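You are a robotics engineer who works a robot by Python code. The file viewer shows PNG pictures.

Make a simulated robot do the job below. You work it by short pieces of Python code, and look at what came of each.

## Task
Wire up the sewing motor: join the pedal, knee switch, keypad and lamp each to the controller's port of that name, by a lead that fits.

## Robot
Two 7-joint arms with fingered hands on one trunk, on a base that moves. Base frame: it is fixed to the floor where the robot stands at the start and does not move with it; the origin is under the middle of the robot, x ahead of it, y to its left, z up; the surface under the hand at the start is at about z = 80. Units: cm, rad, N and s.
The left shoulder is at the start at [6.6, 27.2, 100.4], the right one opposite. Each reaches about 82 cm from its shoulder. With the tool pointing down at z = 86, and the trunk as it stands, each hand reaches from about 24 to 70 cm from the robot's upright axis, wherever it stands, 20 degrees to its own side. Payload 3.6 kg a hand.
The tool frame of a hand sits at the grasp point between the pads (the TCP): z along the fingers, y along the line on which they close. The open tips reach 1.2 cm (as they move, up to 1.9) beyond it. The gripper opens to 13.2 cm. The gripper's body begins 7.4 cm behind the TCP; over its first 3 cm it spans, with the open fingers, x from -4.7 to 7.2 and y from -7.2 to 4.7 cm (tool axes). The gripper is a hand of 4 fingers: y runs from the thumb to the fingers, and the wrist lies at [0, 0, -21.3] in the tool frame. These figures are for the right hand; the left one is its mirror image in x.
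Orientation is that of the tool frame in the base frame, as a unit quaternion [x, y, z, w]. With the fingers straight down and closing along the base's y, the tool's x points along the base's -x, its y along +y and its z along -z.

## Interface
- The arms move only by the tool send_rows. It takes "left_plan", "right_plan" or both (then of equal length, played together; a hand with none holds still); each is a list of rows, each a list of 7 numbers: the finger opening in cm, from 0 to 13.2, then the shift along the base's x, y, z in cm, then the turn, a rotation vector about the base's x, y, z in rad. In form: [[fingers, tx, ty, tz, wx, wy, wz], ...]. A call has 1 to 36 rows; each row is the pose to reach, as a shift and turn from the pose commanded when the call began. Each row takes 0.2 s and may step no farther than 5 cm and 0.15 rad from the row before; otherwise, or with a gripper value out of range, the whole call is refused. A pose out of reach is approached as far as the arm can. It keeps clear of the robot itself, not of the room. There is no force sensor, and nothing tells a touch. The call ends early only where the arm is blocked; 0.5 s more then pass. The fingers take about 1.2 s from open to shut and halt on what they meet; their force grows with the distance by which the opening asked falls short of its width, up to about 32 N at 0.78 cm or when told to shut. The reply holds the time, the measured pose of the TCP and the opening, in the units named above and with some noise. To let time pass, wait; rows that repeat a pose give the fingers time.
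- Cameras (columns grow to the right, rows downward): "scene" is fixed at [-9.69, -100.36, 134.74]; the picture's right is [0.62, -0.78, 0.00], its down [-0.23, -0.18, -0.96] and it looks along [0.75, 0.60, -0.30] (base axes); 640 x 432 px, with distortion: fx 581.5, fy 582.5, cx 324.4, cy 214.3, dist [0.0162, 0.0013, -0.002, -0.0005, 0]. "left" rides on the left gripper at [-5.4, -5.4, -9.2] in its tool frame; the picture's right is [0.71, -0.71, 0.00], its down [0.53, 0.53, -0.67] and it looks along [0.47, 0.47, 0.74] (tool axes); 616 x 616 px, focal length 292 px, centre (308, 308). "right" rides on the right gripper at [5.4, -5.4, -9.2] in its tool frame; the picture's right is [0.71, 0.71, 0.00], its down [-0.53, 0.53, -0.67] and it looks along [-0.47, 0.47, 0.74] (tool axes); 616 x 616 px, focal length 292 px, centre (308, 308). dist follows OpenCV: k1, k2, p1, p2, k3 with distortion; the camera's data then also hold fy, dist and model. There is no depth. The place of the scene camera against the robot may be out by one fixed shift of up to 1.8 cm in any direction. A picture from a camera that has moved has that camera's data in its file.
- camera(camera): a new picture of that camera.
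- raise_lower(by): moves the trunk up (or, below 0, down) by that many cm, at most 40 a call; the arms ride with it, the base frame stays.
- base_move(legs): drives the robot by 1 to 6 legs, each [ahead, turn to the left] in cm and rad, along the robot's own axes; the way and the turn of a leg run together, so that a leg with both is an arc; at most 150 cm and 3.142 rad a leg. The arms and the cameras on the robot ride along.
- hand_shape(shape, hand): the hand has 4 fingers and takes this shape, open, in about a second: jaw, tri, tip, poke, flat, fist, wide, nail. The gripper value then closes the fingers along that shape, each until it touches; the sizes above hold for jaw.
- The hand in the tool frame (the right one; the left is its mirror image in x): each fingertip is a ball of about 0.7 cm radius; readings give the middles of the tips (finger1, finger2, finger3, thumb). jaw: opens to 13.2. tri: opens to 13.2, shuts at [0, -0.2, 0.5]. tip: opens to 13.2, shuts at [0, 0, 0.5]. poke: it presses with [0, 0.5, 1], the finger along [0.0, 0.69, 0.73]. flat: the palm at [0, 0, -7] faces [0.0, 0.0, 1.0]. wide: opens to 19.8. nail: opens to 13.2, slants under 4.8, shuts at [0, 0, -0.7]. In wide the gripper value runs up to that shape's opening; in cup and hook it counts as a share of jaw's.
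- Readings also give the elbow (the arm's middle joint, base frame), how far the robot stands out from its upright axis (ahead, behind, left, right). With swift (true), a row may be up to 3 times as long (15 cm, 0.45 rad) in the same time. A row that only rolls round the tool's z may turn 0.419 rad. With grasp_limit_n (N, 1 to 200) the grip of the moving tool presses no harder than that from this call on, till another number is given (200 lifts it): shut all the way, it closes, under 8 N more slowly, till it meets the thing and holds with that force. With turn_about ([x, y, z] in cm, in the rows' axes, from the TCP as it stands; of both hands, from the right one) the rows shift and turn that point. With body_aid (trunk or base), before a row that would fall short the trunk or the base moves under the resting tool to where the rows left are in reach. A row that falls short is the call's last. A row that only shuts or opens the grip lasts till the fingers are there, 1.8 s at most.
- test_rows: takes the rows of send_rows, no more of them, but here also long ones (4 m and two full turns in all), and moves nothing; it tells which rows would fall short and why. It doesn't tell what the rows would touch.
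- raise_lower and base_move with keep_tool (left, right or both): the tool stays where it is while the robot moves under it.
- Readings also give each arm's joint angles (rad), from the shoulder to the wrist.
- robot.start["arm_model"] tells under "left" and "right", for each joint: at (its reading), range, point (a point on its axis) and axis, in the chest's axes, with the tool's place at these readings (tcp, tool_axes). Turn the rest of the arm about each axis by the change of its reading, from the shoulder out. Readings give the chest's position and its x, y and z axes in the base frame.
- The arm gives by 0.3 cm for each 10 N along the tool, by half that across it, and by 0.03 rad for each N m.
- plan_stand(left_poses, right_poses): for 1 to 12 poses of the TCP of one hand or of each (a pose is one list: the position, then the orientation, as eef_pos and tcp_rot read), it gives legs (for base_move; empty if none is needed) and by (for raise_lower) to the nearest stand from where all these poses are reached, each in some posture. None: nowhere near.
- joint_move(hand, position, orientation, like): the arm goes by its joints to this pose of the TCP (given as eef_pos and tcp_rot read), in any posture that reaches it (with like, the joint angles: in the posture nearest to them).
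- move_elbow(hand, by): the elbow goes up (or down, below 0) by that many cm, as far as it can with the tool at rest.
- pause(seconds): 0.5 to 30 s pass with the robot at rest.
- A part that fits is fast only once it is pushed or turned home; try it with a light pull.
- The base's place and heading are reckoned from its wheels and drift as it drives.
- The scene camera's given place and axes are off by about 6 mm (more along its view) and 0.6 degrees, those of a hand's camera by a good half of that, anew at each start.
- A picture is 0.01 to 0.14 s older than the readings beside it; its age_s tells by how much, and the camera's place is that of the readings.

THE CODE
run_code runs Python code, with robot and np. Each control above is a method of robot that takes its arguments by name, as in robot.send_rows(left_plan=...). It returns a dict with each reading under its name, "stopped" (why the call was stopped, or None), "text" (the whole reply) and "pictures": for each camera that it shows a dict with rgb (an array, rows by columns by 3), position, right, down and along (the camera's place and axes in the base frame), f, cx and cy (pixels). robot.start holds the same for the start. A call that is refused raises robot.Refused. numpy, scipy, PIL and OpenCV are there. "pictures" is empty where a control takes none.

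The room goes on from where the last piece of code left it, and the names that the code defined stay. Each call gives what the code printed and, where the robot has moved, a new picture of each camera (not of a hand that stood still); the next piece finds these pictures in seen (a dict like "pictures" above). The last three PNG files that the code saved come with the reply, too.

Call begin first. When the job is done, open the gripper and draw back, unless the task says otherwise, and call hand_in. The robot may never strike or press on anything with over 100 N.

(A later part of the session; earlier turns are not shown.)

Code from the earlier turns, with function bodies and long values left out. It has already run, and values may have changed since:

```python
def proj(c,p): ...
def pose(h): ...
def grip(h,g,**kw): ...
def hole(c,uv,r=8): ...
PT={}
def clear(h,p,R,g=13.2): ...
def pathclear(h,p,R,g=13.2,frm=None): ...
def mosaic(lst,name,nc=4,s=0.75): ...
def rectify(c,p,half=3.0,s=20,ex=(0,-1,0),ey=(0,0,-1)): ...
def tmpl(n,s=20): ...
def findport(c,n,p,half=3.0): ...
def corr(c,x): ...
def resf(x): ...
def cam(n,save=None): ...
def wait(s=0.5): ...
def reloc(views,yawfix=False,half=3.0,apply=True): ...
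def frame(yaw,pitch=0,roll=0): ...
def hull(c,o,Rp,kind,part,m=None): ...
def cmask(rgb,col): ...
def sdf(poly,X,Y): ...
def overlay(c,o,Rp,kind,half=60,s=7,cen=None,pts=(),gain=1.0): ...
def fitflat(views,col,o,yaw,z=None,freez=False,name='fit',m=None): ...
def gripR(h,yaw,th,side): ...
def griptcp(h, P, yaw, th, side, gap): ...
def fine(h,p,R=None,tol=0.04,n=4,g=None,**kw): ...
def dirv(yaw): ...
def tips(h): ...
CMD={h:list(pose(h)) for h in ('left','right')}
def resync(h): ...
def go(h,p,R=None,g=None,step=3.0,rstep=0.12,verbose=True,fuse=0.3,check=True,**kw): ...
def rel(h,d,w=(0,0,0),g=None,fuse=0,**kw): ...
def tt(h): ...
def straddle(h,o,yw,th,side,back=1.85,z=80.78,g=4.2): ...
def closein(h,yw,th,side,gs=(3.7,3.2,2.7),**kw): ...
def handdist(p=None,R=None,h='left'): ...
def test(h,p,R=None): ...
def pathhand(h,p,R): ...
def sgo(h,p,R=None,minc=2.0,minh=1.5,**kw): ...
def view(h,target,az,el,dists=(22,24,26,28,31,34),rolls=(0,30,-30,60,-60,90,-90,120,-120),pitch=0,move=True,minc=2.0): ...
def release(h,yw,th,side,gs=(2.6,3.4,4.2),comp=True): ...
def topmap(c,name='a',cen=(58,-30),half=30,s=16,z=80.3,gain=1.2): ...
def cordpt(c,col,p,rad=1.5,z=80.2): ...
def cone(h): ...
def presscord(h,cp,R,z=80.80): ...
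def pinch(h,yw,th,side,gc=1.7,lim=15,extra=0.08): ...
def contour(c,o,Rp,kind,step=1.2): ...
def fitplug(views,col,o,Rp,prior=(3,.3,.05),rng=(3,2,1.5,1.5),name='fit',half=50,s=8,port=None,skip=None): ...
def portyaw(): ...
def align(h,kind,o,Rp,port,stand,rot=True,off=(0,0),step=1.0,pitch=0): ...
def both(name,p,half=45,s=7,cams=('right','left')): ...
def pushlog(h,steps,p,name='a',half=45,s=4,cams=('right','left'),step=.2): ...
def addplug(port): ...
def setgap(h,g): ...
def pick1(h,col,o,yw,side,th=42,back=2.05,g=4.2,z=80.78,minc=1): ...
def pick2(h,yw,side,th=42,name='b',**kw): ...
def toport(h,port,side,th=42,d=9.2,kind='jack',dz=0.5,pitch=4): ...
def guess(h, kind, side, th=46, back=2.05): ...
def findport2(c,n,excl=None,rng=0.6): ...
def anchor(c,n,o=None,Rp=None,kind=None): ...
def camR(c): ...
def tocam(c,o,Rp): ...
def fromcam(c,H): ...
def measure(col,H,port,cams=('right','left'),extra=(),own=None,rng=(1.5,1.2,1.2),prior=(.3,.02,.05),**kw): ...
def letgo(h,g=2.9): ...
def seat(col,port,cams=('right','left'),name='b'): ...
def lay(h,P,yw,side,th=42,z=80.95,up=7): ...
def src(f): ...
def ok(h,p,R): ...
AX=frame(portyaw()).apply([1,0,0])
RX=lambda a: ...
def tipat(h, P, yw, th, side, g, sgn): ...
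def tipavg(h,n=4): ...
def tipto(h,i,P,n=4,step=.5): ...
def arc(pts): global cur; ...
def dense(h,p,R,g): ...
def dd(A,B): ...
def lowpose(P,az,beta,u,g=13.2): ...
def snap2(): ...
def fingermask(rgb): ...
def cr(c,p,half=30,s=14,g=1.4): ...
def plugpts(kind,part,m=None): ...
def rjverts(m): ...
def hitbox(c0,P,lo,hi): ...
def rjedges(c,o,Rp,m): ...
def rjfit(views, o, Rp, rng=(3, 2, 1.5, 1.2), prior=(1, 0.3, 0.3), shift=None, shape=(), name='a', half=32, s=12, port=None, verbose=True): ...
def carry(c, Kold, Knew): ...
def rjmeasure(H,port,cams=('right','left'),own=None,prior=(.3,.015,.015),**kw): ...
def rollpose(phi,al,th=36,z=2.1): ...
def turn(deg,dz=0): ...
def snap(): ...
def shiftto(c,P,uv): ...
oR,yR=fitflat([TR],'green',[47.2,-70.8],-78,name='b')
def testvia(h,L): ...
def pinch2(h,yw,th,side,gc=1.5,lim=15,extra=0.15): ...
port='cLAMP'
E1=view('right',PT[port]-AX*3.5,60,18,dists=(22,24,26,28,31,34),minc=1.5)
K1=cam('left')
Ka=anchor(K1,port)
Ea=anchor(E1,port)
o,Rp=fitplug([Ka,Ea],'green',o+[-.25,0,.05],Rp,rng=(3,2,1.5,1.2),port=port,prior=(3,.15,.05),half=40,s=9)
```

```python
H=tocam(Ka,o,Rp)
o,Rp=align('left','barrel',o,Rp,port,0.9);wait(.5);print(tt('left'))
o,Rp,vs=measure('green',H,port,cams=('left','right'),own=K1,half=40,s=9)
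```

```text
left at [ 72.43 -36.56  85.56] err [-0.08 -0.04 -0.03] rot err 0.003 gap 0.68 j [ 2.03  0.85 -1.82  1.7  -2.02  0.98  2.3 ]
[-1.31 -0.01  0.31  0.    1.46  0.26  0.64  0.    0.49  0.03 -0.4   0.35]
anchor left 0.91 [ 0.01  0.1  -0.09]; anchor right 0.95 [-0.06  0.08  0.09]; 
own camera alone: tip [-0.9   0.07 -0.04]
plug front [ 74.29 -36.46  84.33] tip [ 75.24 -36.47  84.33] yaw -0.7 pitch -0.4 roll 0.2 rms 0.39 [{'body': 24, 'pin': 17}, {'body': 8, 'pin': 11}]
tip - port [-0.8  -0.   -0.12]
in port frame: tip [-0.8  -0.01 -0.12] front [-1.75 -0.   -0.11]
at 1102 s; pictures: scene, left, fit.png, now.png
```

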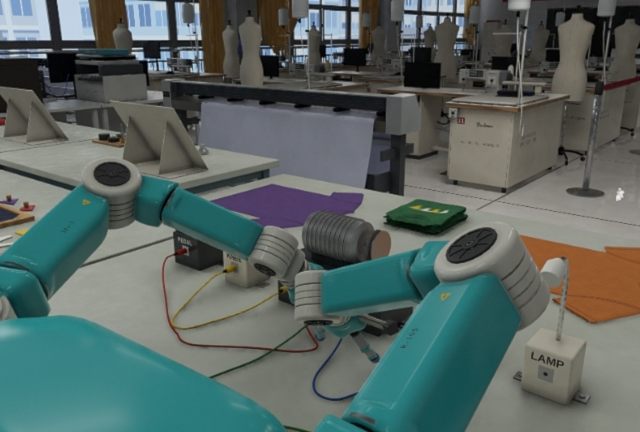

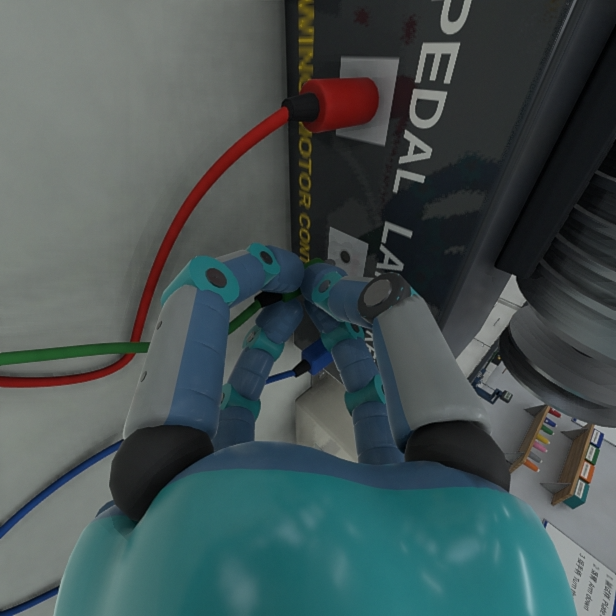

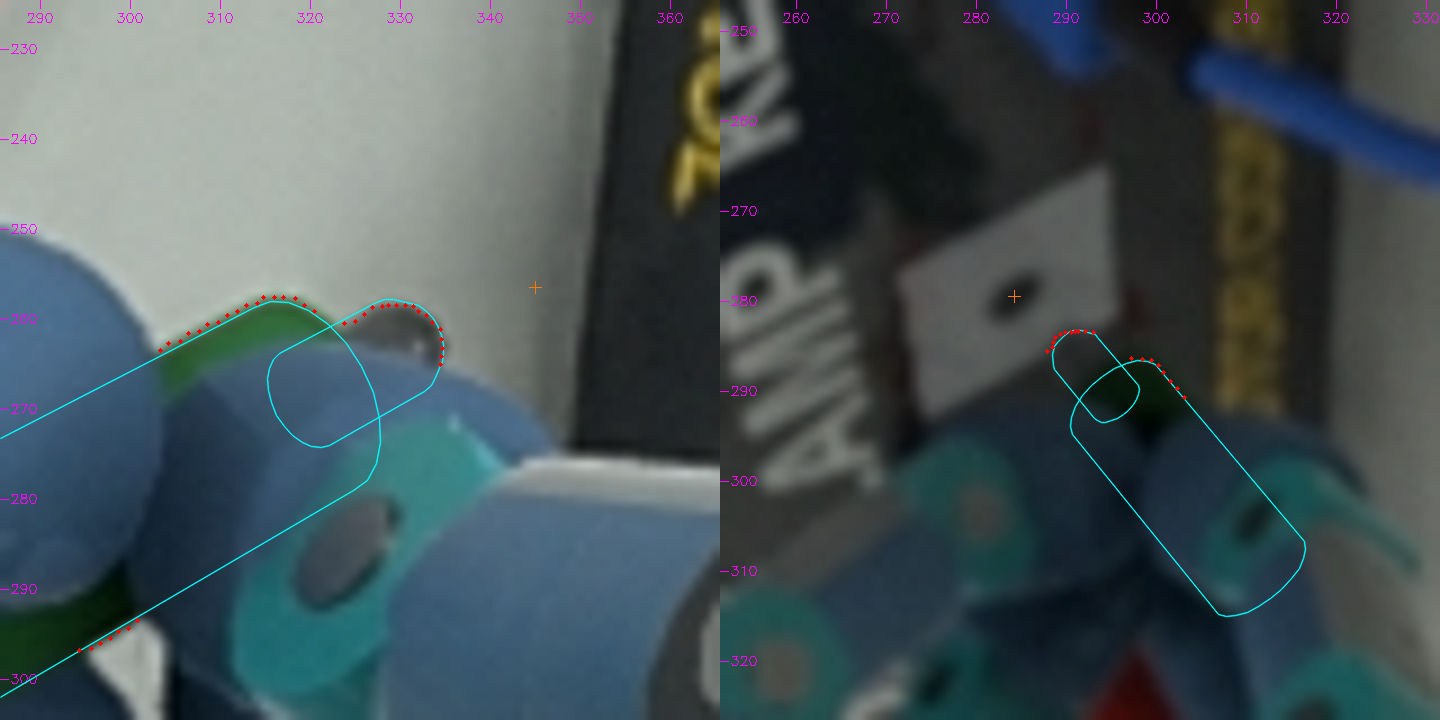

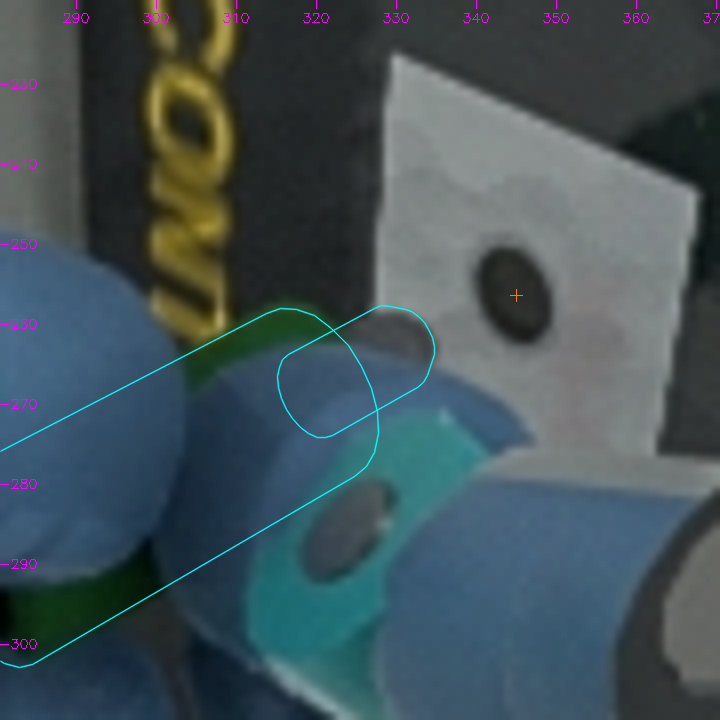

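```python
def camavg(n,k=5):
    cs=[cam(n) for i in range(k)];c=dict(cs[-1]);c['rgb']=np.clip(np.mean([x['rgb'] for x in cs],0),0,255).astype(np.uint8);return c
rel('left',AX*.55+[0,-0.0,.1],step=.2,verbose=False);wait(.5);print(pose('left')[0]-CMD['left'][0])
o,Rp,vs=measure('green',H,port,cams=('left','right'),own=K1,half=40,s=9)
cr=anchor(camavg('right'),port,o,Rp,'barrel')
mosaic([overlay(cr,o,R_,'barrel',half=22,s=16,cen=proj(cr,PT[port]-AX*.7),pts=[PT[port]],gain=2.8) for R_ in (None,Rp)],'a',2,1)
```

```text
[ 0.09 -0.09  0.06]
anchor left 0.88 [ 0.04  0.1  -0.06]; anchor right 0.95 [-0.05  0.07  0.09]; 
own camera alone: tip [-0.23  0.13  0.09]
plug front [ 74.94 -36.38  84.48] tip [ 75.89 -36.39  84.47] yaw -0.7 pitch -0.4 roll 0.3 rms 0.44 [{'body': 23, 'pin': 16}, {'body': 8, 'pin': 12}]
tip - port [-0.15  0.07  0.02]
in port frame: tip [-0.15  0.07  0.02] front [-1.1   0.08  0.03]
anchor right 0.96 [-0.05  0.08  0.09];
at 1104 s; pictures: scene, left, fit.png, now.png, a.png
```

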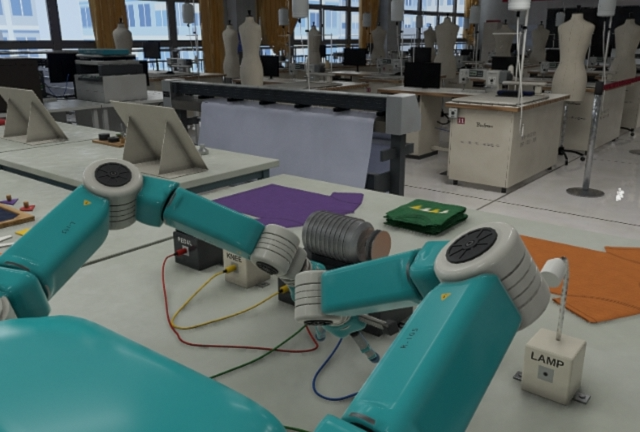

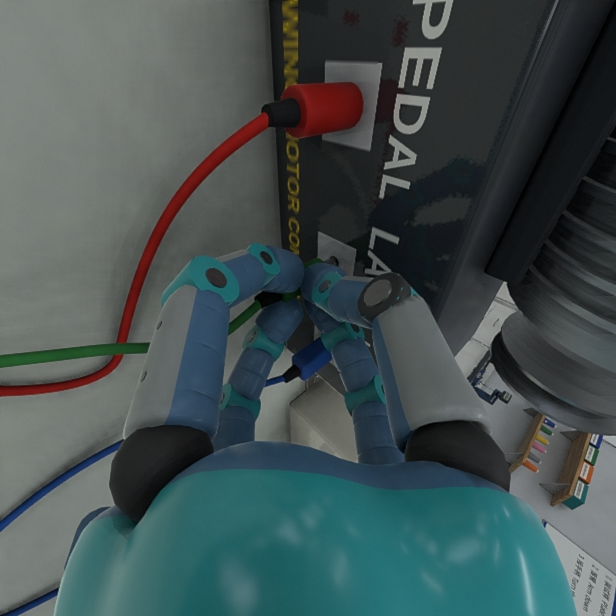

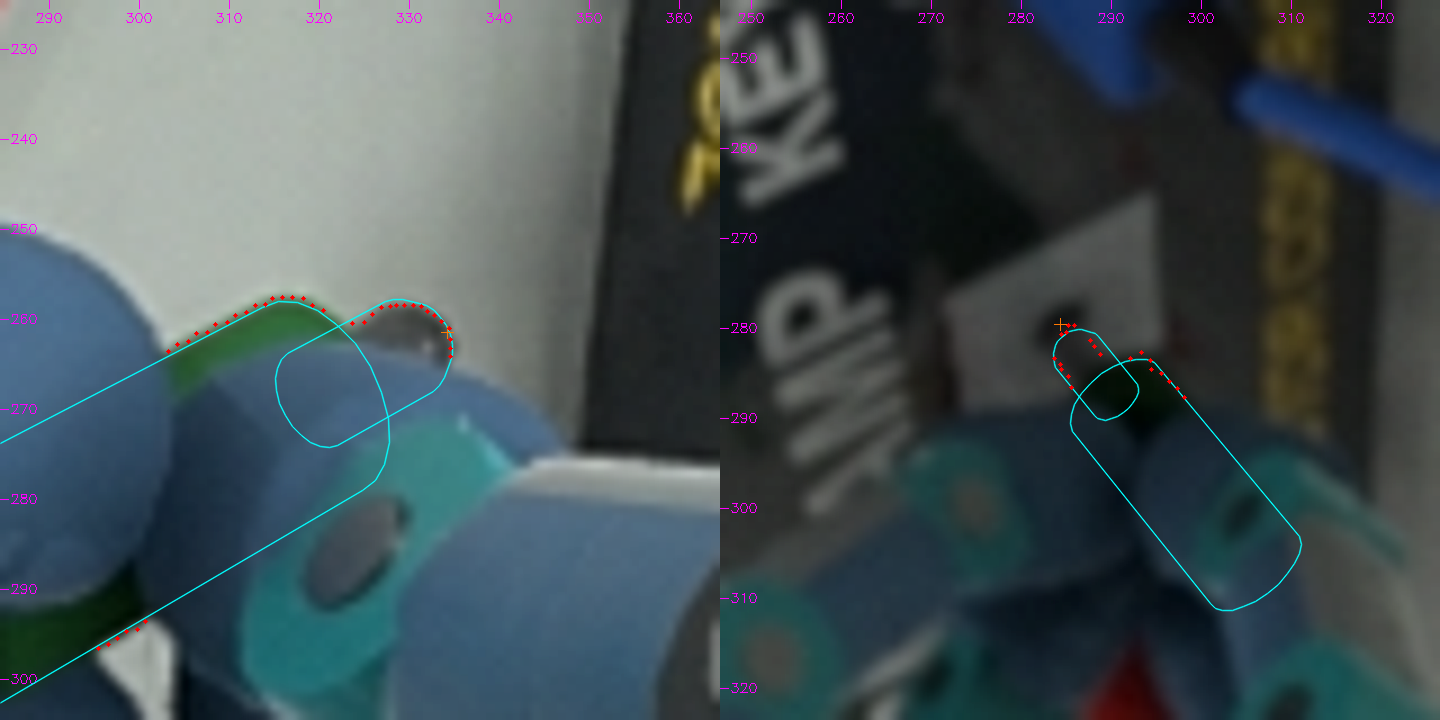

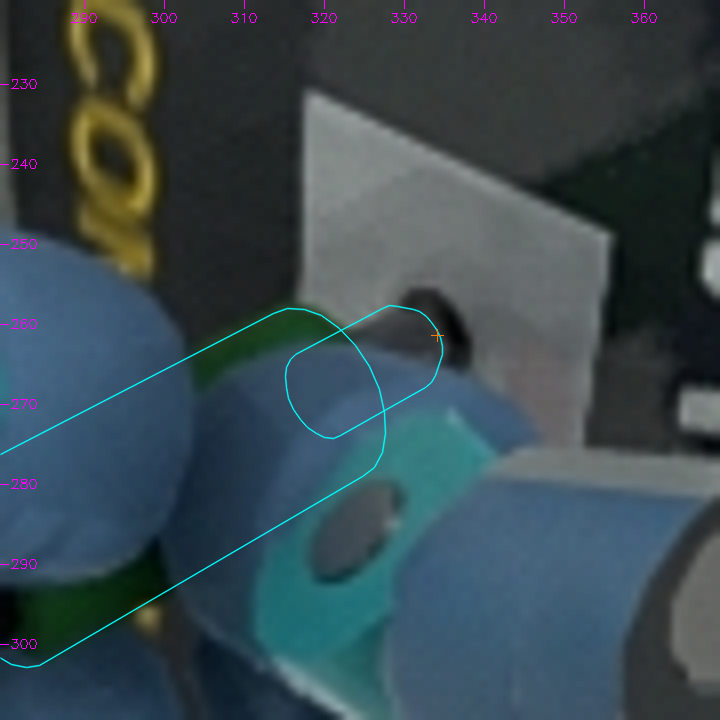

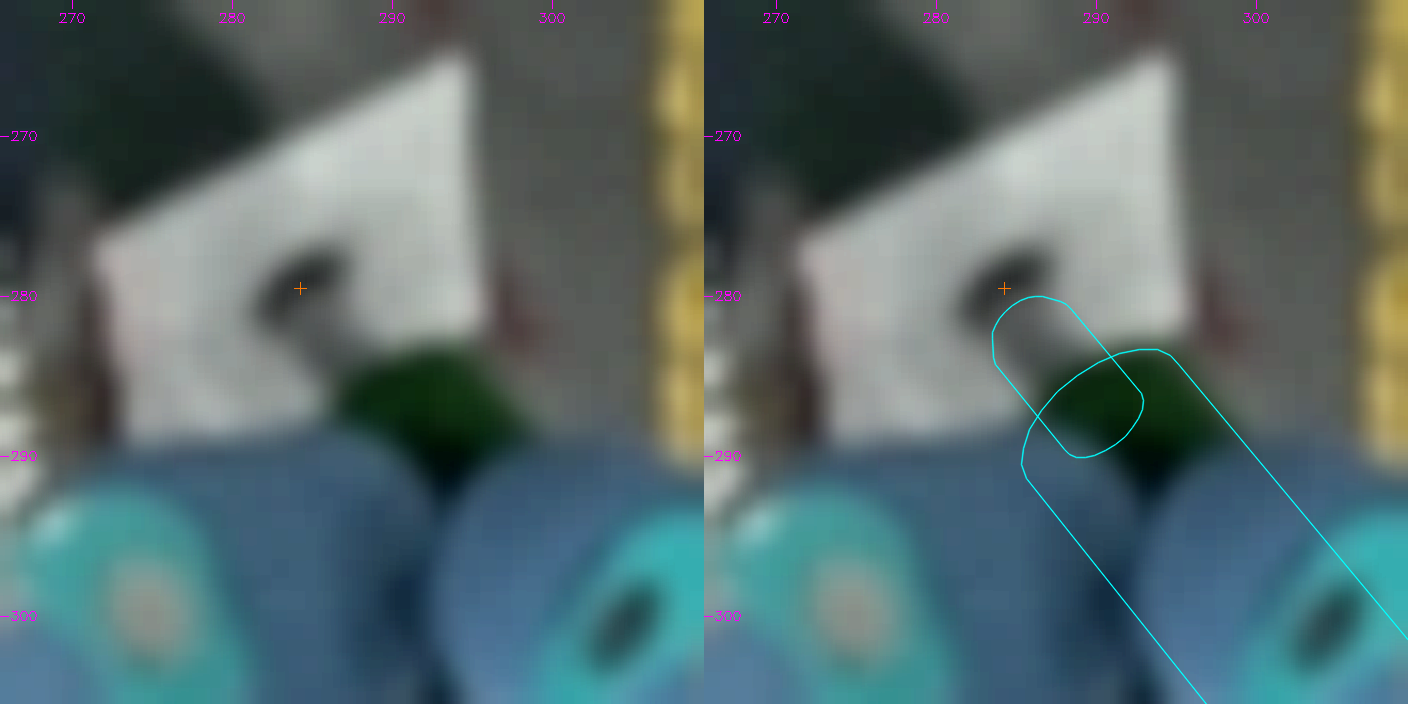

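```python
rel('left',[0,-.05,-.02],verbose=False)
pushlog('left',[.4,.35,.35,.3],PT[port]-AX*.7,cams=('left','right'),half=32,s=6)
```

```text
d 0.4 err [-0.19  0.06  0.04] rot [0.31 0.25 0.07] [-1.31 -0.01  0.31  0.    1.46  0.26  0.64  0.    0.49  0.03 -0.4   0.35]
d 0.35 err [-0.07  0.05  0.33] rot [0.38 0.42 0.1 ] [-1.31 -0.01  0.31  0.    1.46  0.26  0.7   0.01  0.55  0.08 -0.2   0.29]
d 0.35 err [-0.37 -0.06  0.03] rot [ 0.32  0.76 -0.04] [-1.31 -0.01  0.31  0.    1.46  0.26  0.7   0.01  0.55  0.08 -0.2   0.29]
d 0.3 err [-0.37  0.1   0.15] rot [0.56 0.86 0.05] [-1.31 -0.01  0.31  0.    1.46  0.26  0.7   0.01  0.55  0.08 -0.2   0.29]
at 1109 s; pictures: scene, left, a.png
```

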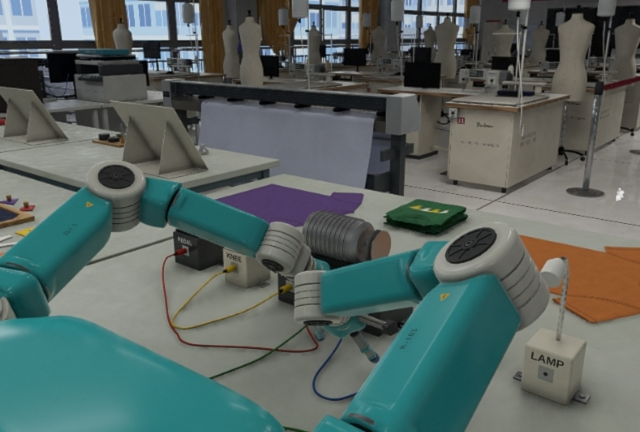

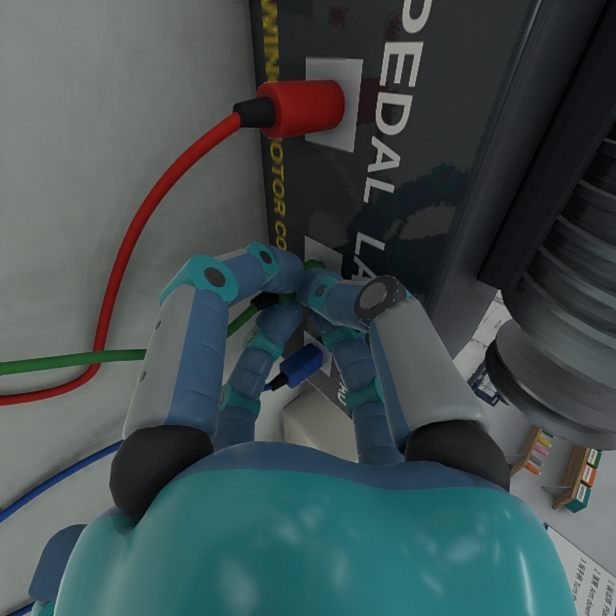

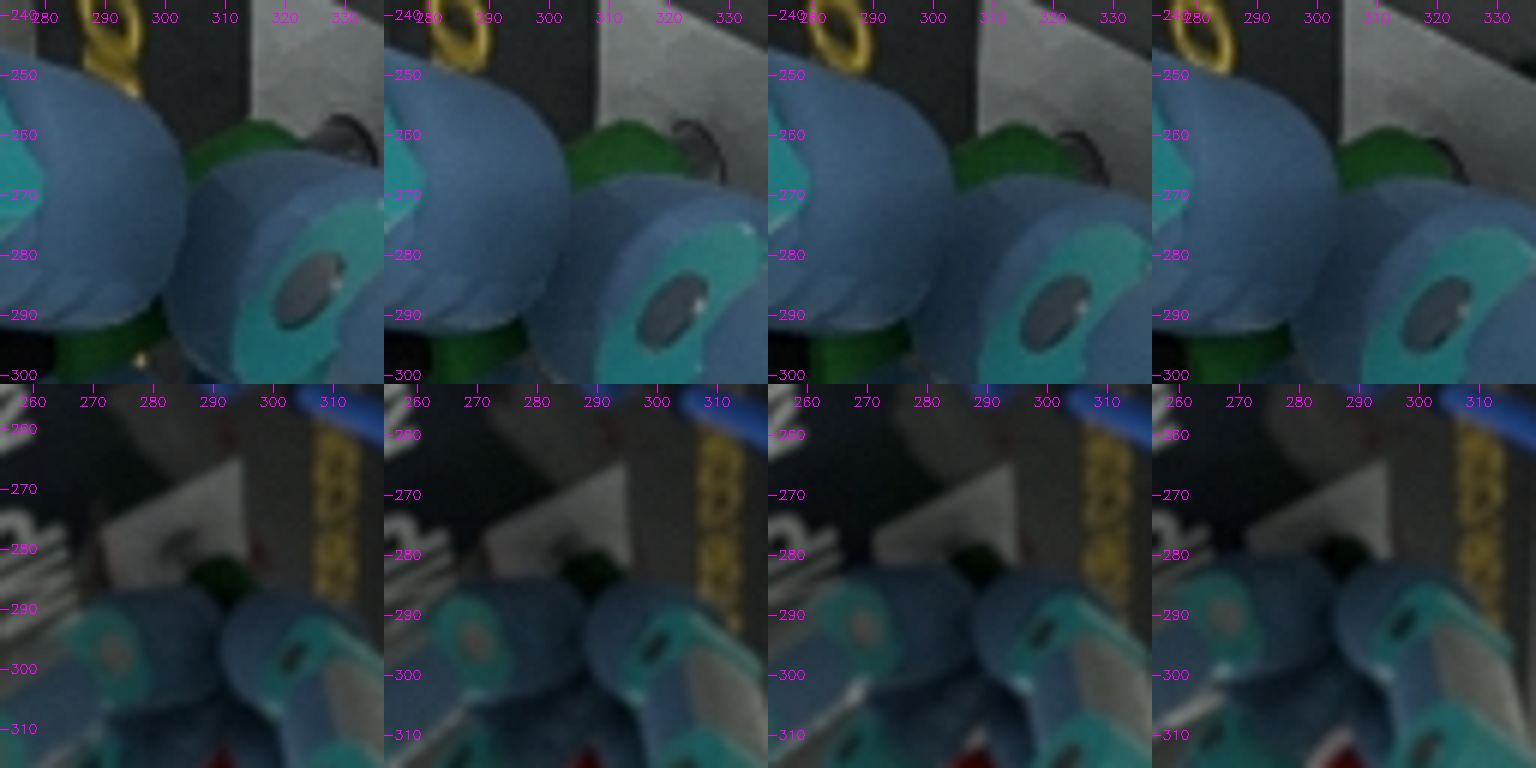

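```python
grip('left',0,grasp_limit_n=24);wait(.5);print(tt('left'))
pushlog('left',[.25,.25,.2],PT[port]-AX*.7,cams=('left','right'),half=32,s=6)
vs=seat('green',port,('left','right'))
```

```text
left gap 0.71 tips [[-1.31, -0.01, 0.31], [0.0, 1.46, 0.26], [0.54, 0.05, 0.52], [0.09, -0.1, 0.29]] None
[-1.31 -0.01  0.31  0.    1.46  0.26  0.54  0.05  0.52  0.09 -0.1   0.29]
d 0.25 err [-0.25  0.1   0.28] rot [ 0.52  0.62 -0.05] [-1.31 -0.01  0.31  0.    1.46  0.26  0.54  0.05  0.52 -0.02 -0.02  0.14]
d 0.25 err [-0.48  0.12  0.24] rot [0.25 0.73 0.13] [-1.31 -0.01  0.31  0.    1.46  0.26  0.54  0.05  0.52 -0.02 -0.02  0.14]
d 0.2 err [-0.86  0.12  0.15] rot [0.73 0.93 0.32] [-1.19 -0.01  0.28  0.    1.46  0.26  0.54  0.05  0.52 -0.02 -0.02  0.14]
anchor left 0.89 [ 0.01  0.1  -0.08]; anchor right 0.93 [-0.08  0.07  0.02];
at 1114 s; pictures: scene, left, a.png, b.png
```

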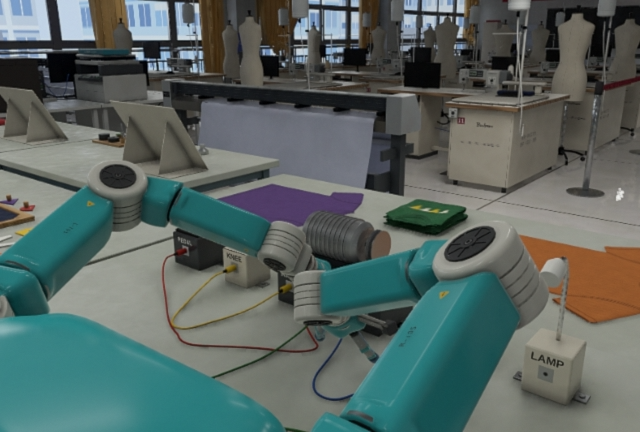

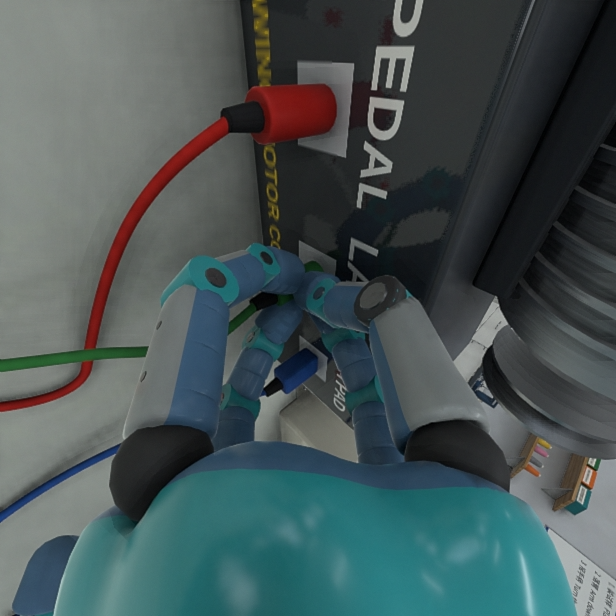

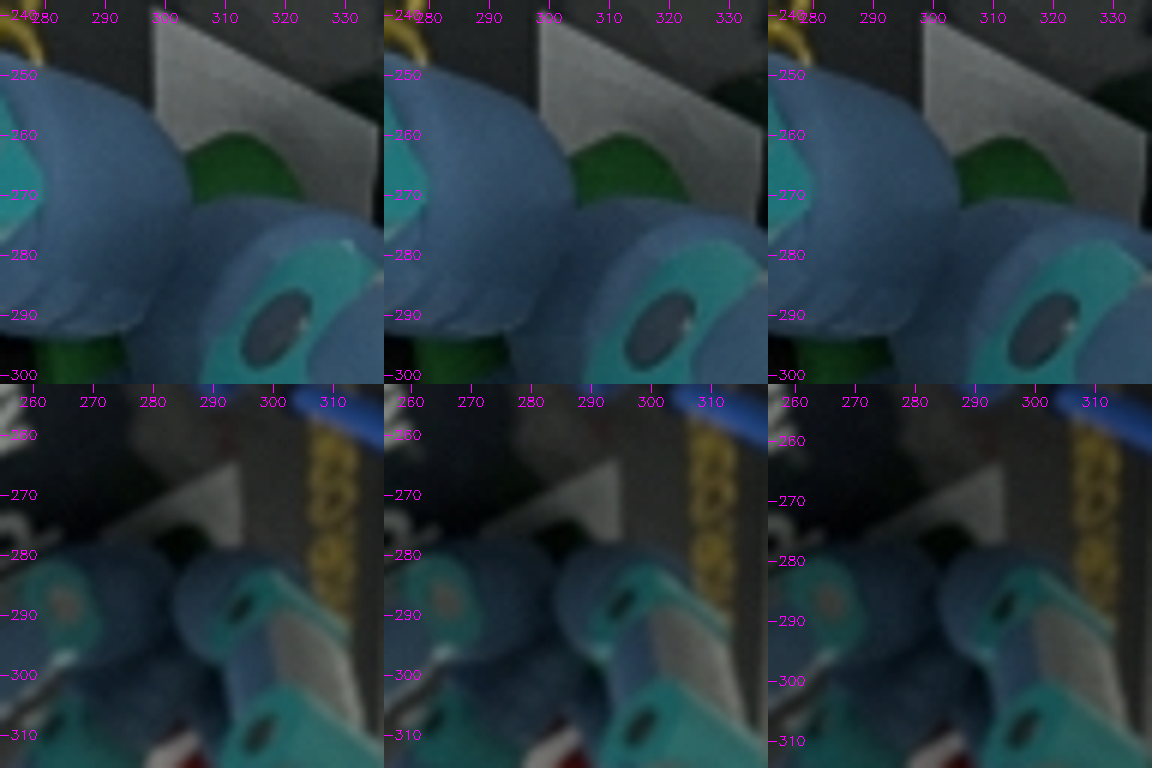

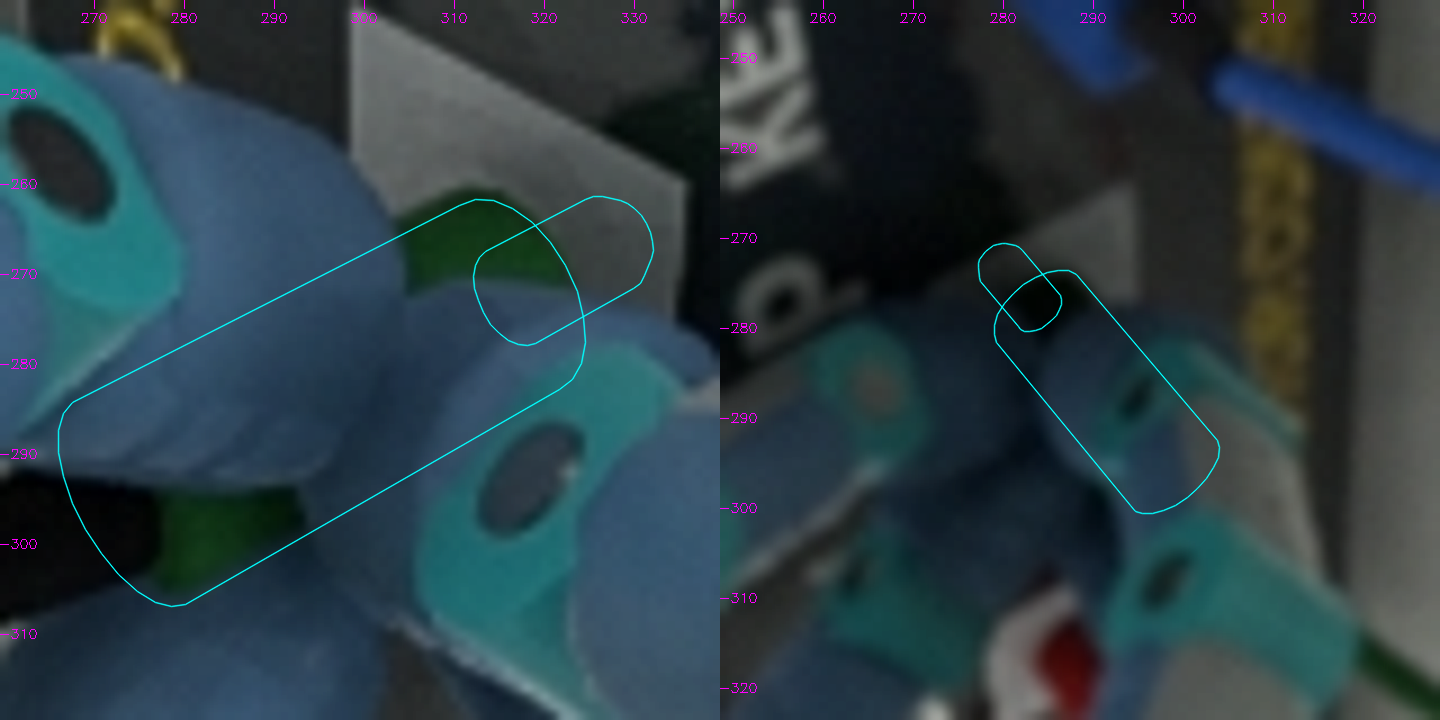

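```python
pushlog('left',[-.6,-.25,.7],PT[port]-AX*.7,cams=('left','right'),half=32,s=6)
```

```text
d -0.6 err [-0.29  0.12  0.15] rot [0.38 0.42 0.1 ] [-1.19 -0.01  0.28  0.    1.46  0.26  0.54  0.05  0.52 -0.02 -0.02  0.14]
d -0.25 err [-0.06  0.13  0.15] rot [ 0.34 -0.02  0.28] [-1.19 -0.01  0.28  0.    1.46  0.26  0.57  0.    0.51 -0.02 -0.02  0.14]
d 0.7 err [-0.73  0.13  0.14] rot [0.63 0.97 0.56] [-1.19 -0.01  0.28  0.    1.46  0.26  0.66  0.05  0.57 -0.02 -0.02  0.14]
at 1118 s; pictures: scene, a.png
```

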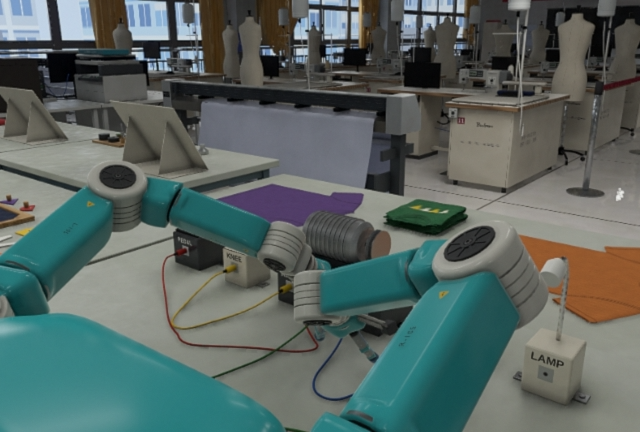

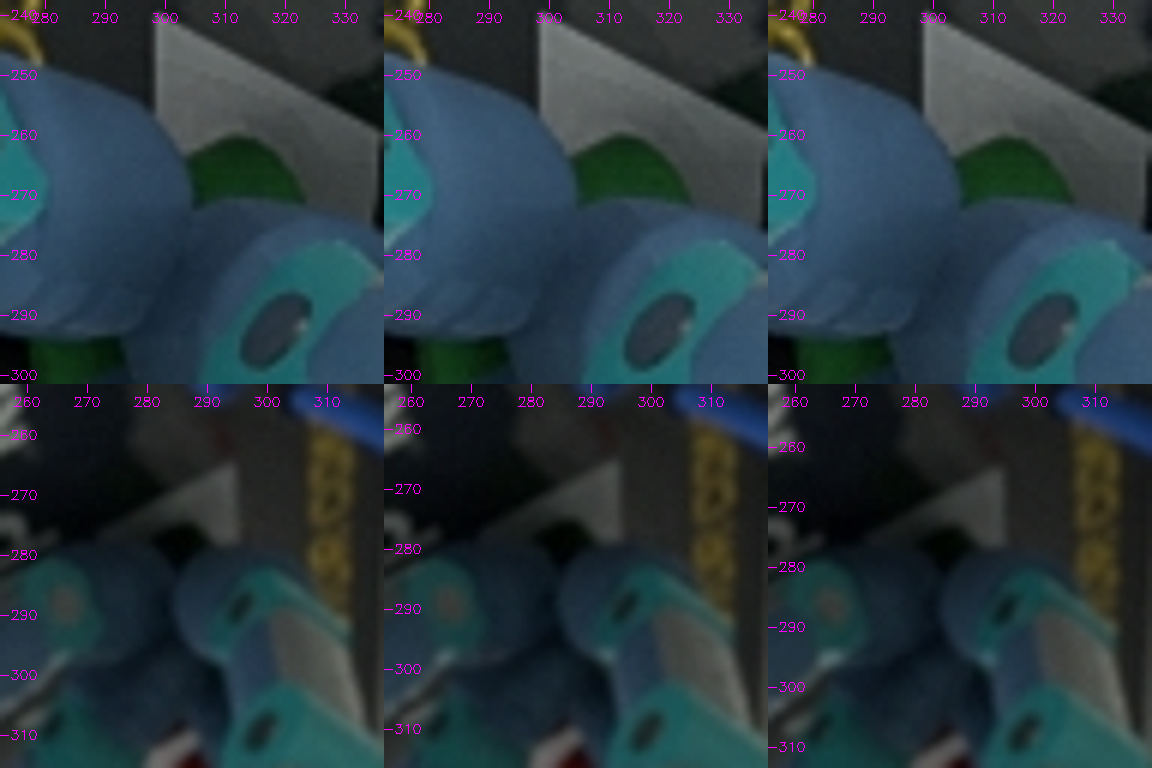

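```python
pushlog('left',[-.75,-.2,.85],PT[port]-AX*.7,cams=('left','right'),half=32,s=6)
```

```text
d -0.75 err [-0.02  0.14  0.15] rot [ 0.03 -0.15  0.35] [-1.19 -0.01  0.28  0.    1.46  0.26  0.66  0.05  0.57 -0.02 -0.02  0.14]
d -0.2 err [0.25 0.07 0.06] rot [-0.11 -0.35  0.5 ] [-1.19 -0.01  0.28  0.    1.46  0.26  0.66  0.05  0.57 -0.02 -0.02  0.14]
d 0.85 err [-0.56  0.06  0.05] rot [0.28 0.6  0.54] [-1.19 -0.01  0.28  0.    1.46  0.26  0.66  0.05  0.57 -0.02 -0.02  0.14]
at 1122 s; pictures: scene, a.png
```

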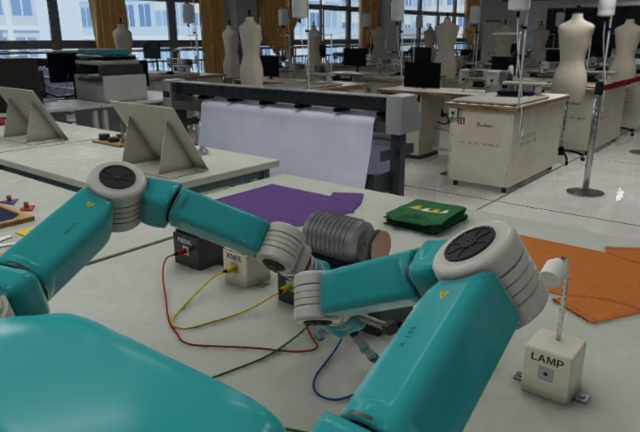

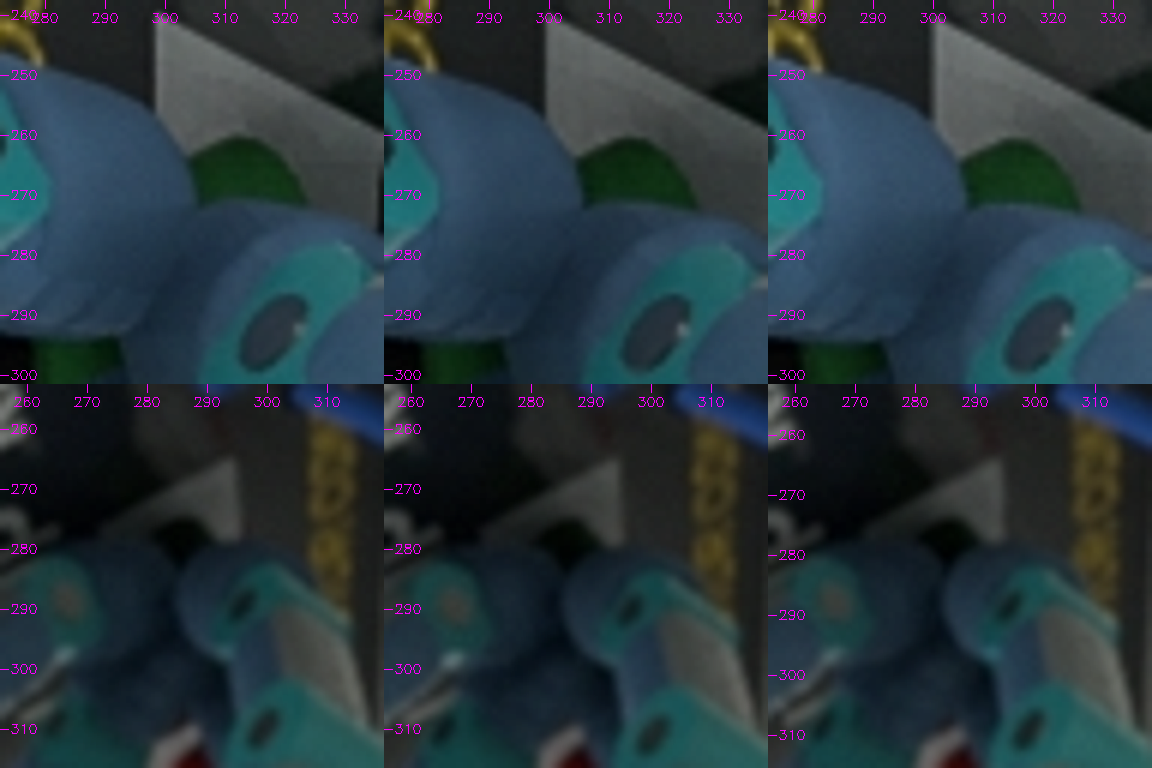

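```python
rel('left',-AX*.45+[0,.05,.05],check=False,verbose=False)
letgo('left');addplug(port)
vs=seat('green',port,('left','right'))
```

```text
open [-2.16 -0.01  0.61  0.05  2.11  0.48  1.75 -0.08  0.44  0.05 -1.91  0.41] [-0.31 -0.17 -0.1 ]
[-1.61 -0.03  0.17 -0.05  1.56  0.22  1.95 -0.03  0.23  0.   -2.16  0.32]
left at [ 67.9  -36.49  91.61] err [ 0.14 -0.01  0.14] rot err 0.002 gap 3.45 j [ 2.16  0.96 -1.79  1.87 -1.92  1.08  2.31]
anchor left 0.94 [-0.12 -0.   -0.13]; anchor right 0.95 [-0.05  0.09  0.13];
at 1128 s; pictures: scene, left, b.png
```

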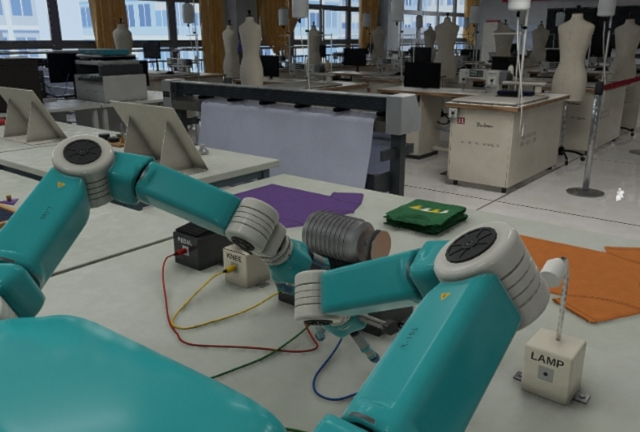

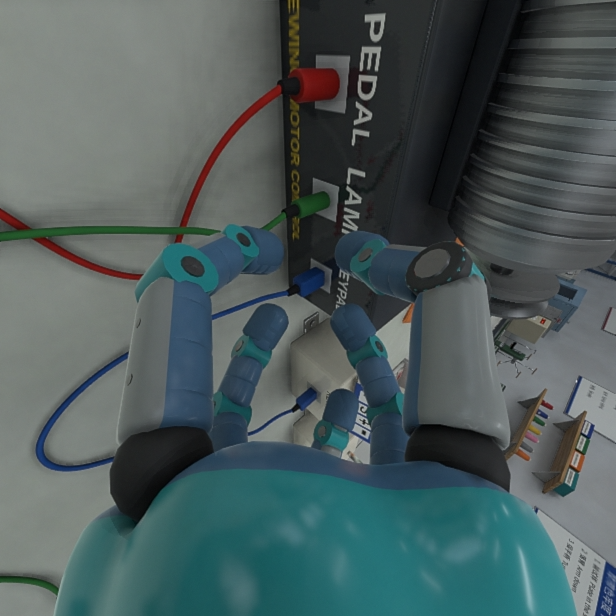

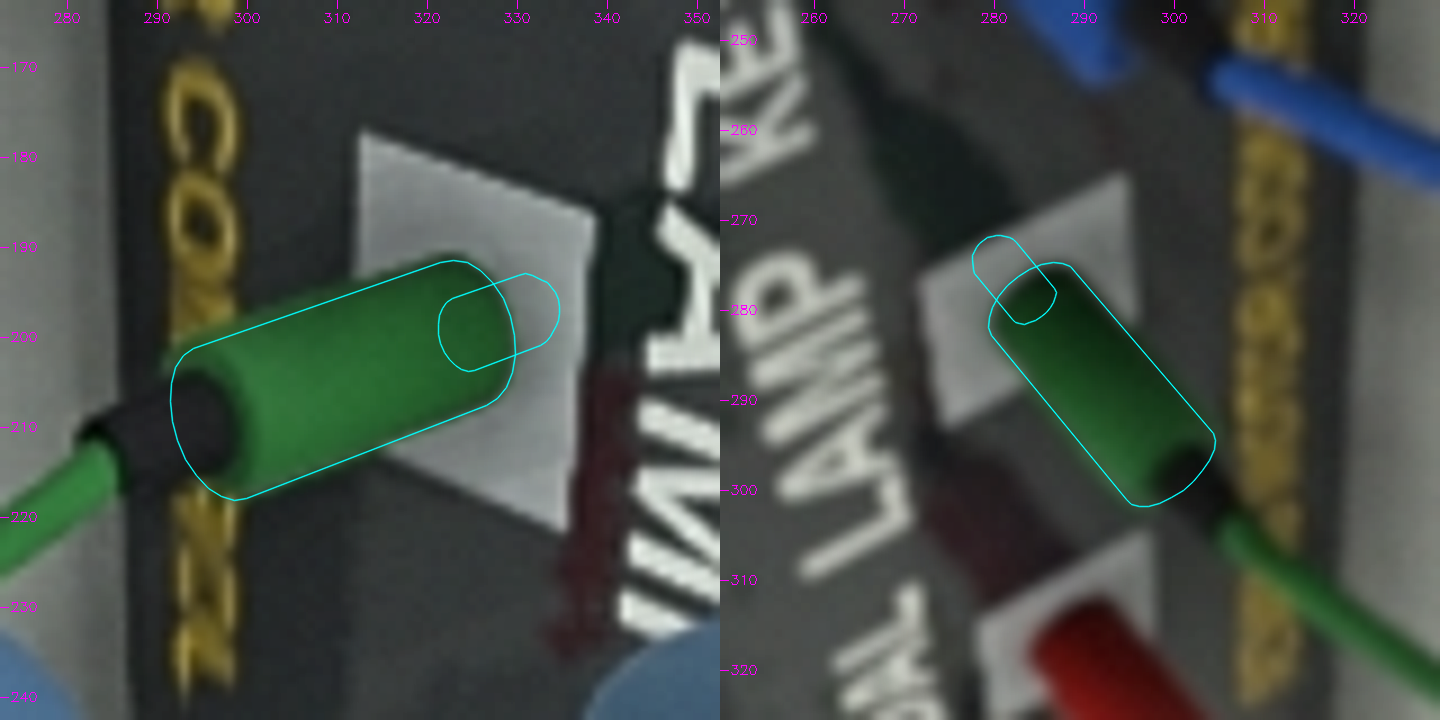

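```python
sgo('left',CMD['left'][0]+[-8,6,8])
sgo('right',CMD['right'][0]+[-8,-4,7])
TR=view('right',np.array([47,-68,80.5]),90,75,dists=(22,24,26,28),minc=2)
if TR is not None:
    oR,yR=fitflat([TR],'green',oR[:2],yR,name='b')
    topmap(TR,'a',cen=(52,-60),half=28,s=14);None
```

```text
left at [ 59.82 -30.6   99.2 ] err [ 0.06 -0.12 -0.27] rot err 0.003 gap 3.45 j [ 2.34  1.28 -1.73  2.15 -1.74  1.2   2.2 ]
SKIP right [ 58.18 -52.24  95.59] every row is in reach 1.734524110712631 11.781200934570789
view 22 0 [ 47.   -71.01  90.1 ]
green front centre [ 46.84 -70.62  80.55] yaw -78.3
at 1132 s; pictures: scene, right, left, b.png, a.png
```

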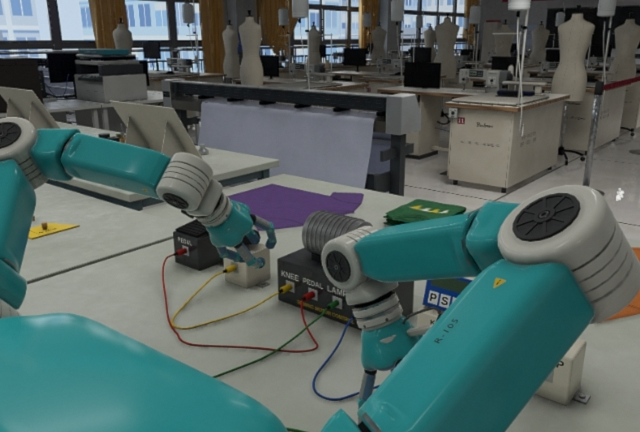

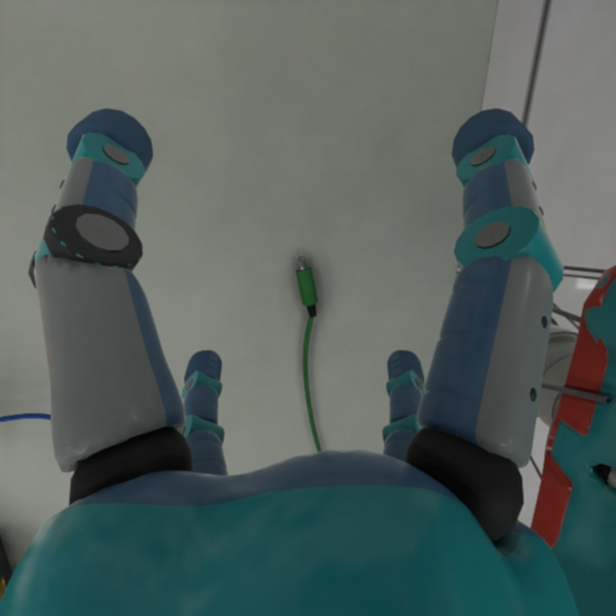

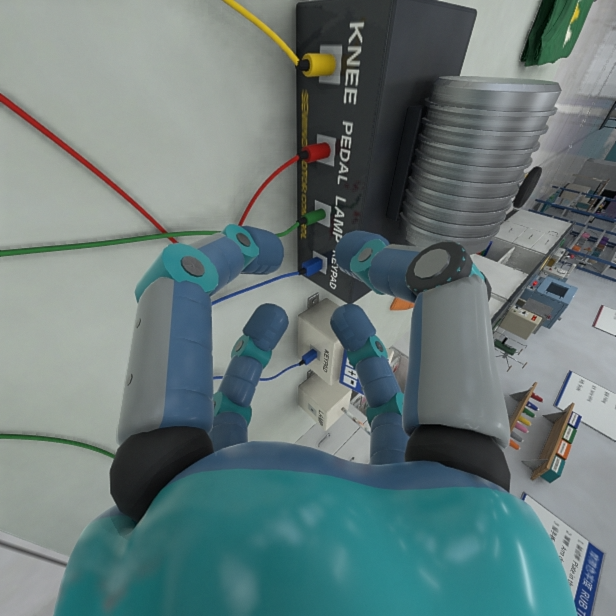

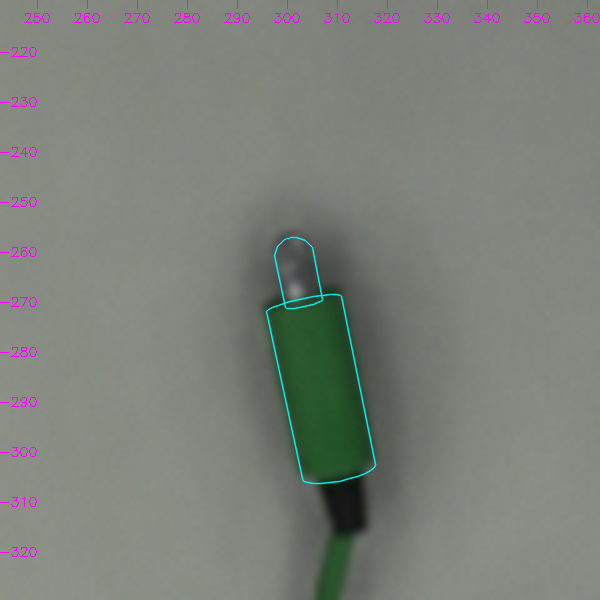

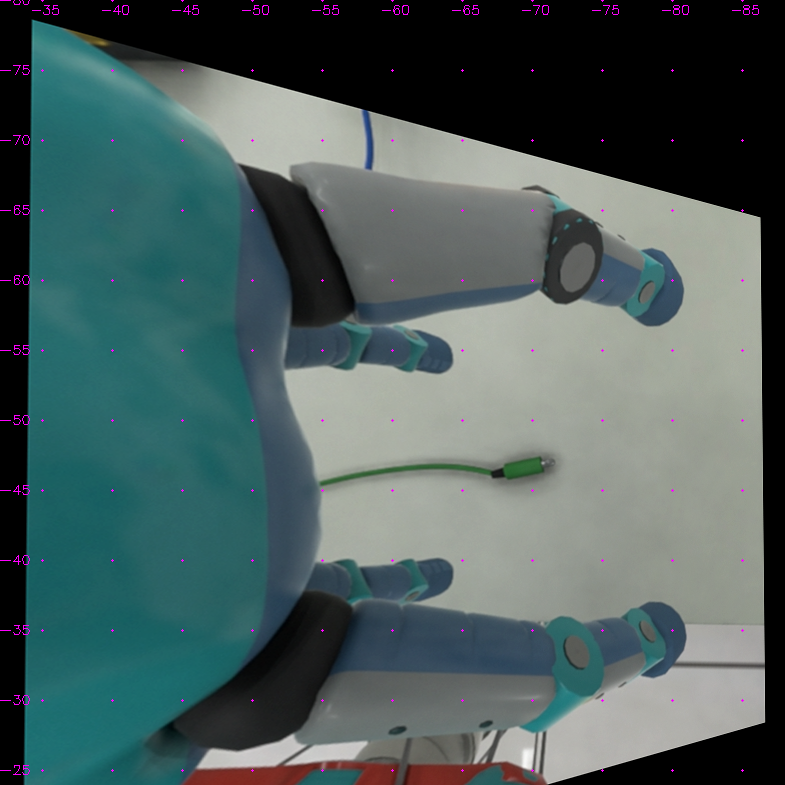

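```python
h='right';port='dLAMP'
setgap('right',4.2)
Pp=oR-dirv(yR)*2.05
c1_=griptcp('right',[Pp[0],Pp[1],87],yR,42,'R',4.2);c2_=griptcp('right',[Pp[0],Pp[1],80.8],yR,42,'R',4.2)
d=griptcp('right',PT[port]-AX*11.5+[0,0,.5],0,46,'R',1.6);d2=griptcp('right',PT[port]-AX*2,0,46,'R',1.6)
print((c1_[1]*CMD['right'][1].inv()).magnitude(),(d[1]*CMD['right'][1].inv()).magnitude())
n,t=testvia('right',[c1_,c2_,c1_,d,d2]);print(t[:200].split('\n')[0]);print(clear('right',*d2,1.6),clear('right',*d,1.6))
if 'every row' in t:
    c=pick1('right','green',oR,yR,'R',th=42,back=2.05,g=4.2)
    o3,y3=fitflat([c],'green',oR[:2],yR,name='b')
```

```text
1.4263073848742516 0.9226143925176236
every row is in reach
-0.26909981305481667 3.9245674974601514
right at [ 46.68 -69.61  88.18] err [ 0.04  0.09 -0.04] rot err 0.005 gap 4.07 j [ 2.48  0.62 -2.01  2.04  2.03 -1.57  0.55]
right at [ 46.67 -69.61  82.44] err [ 0.03  0.09 -0.01] rot err 0.005 gap 4.09 j [ 2.37  0.54 -2.05  2.06  1.94 -1.49  0.65]
[ 44.47 -68.89  80.77  48.34 -68.09  80.78  48.9  -71.03  83.41  45.12 -71.69  83.37]
green front centre [ 47.21 -70.87  80.55] yaw -78.9
at 1143 s; pictures: scene, right, a.png, b.png
```

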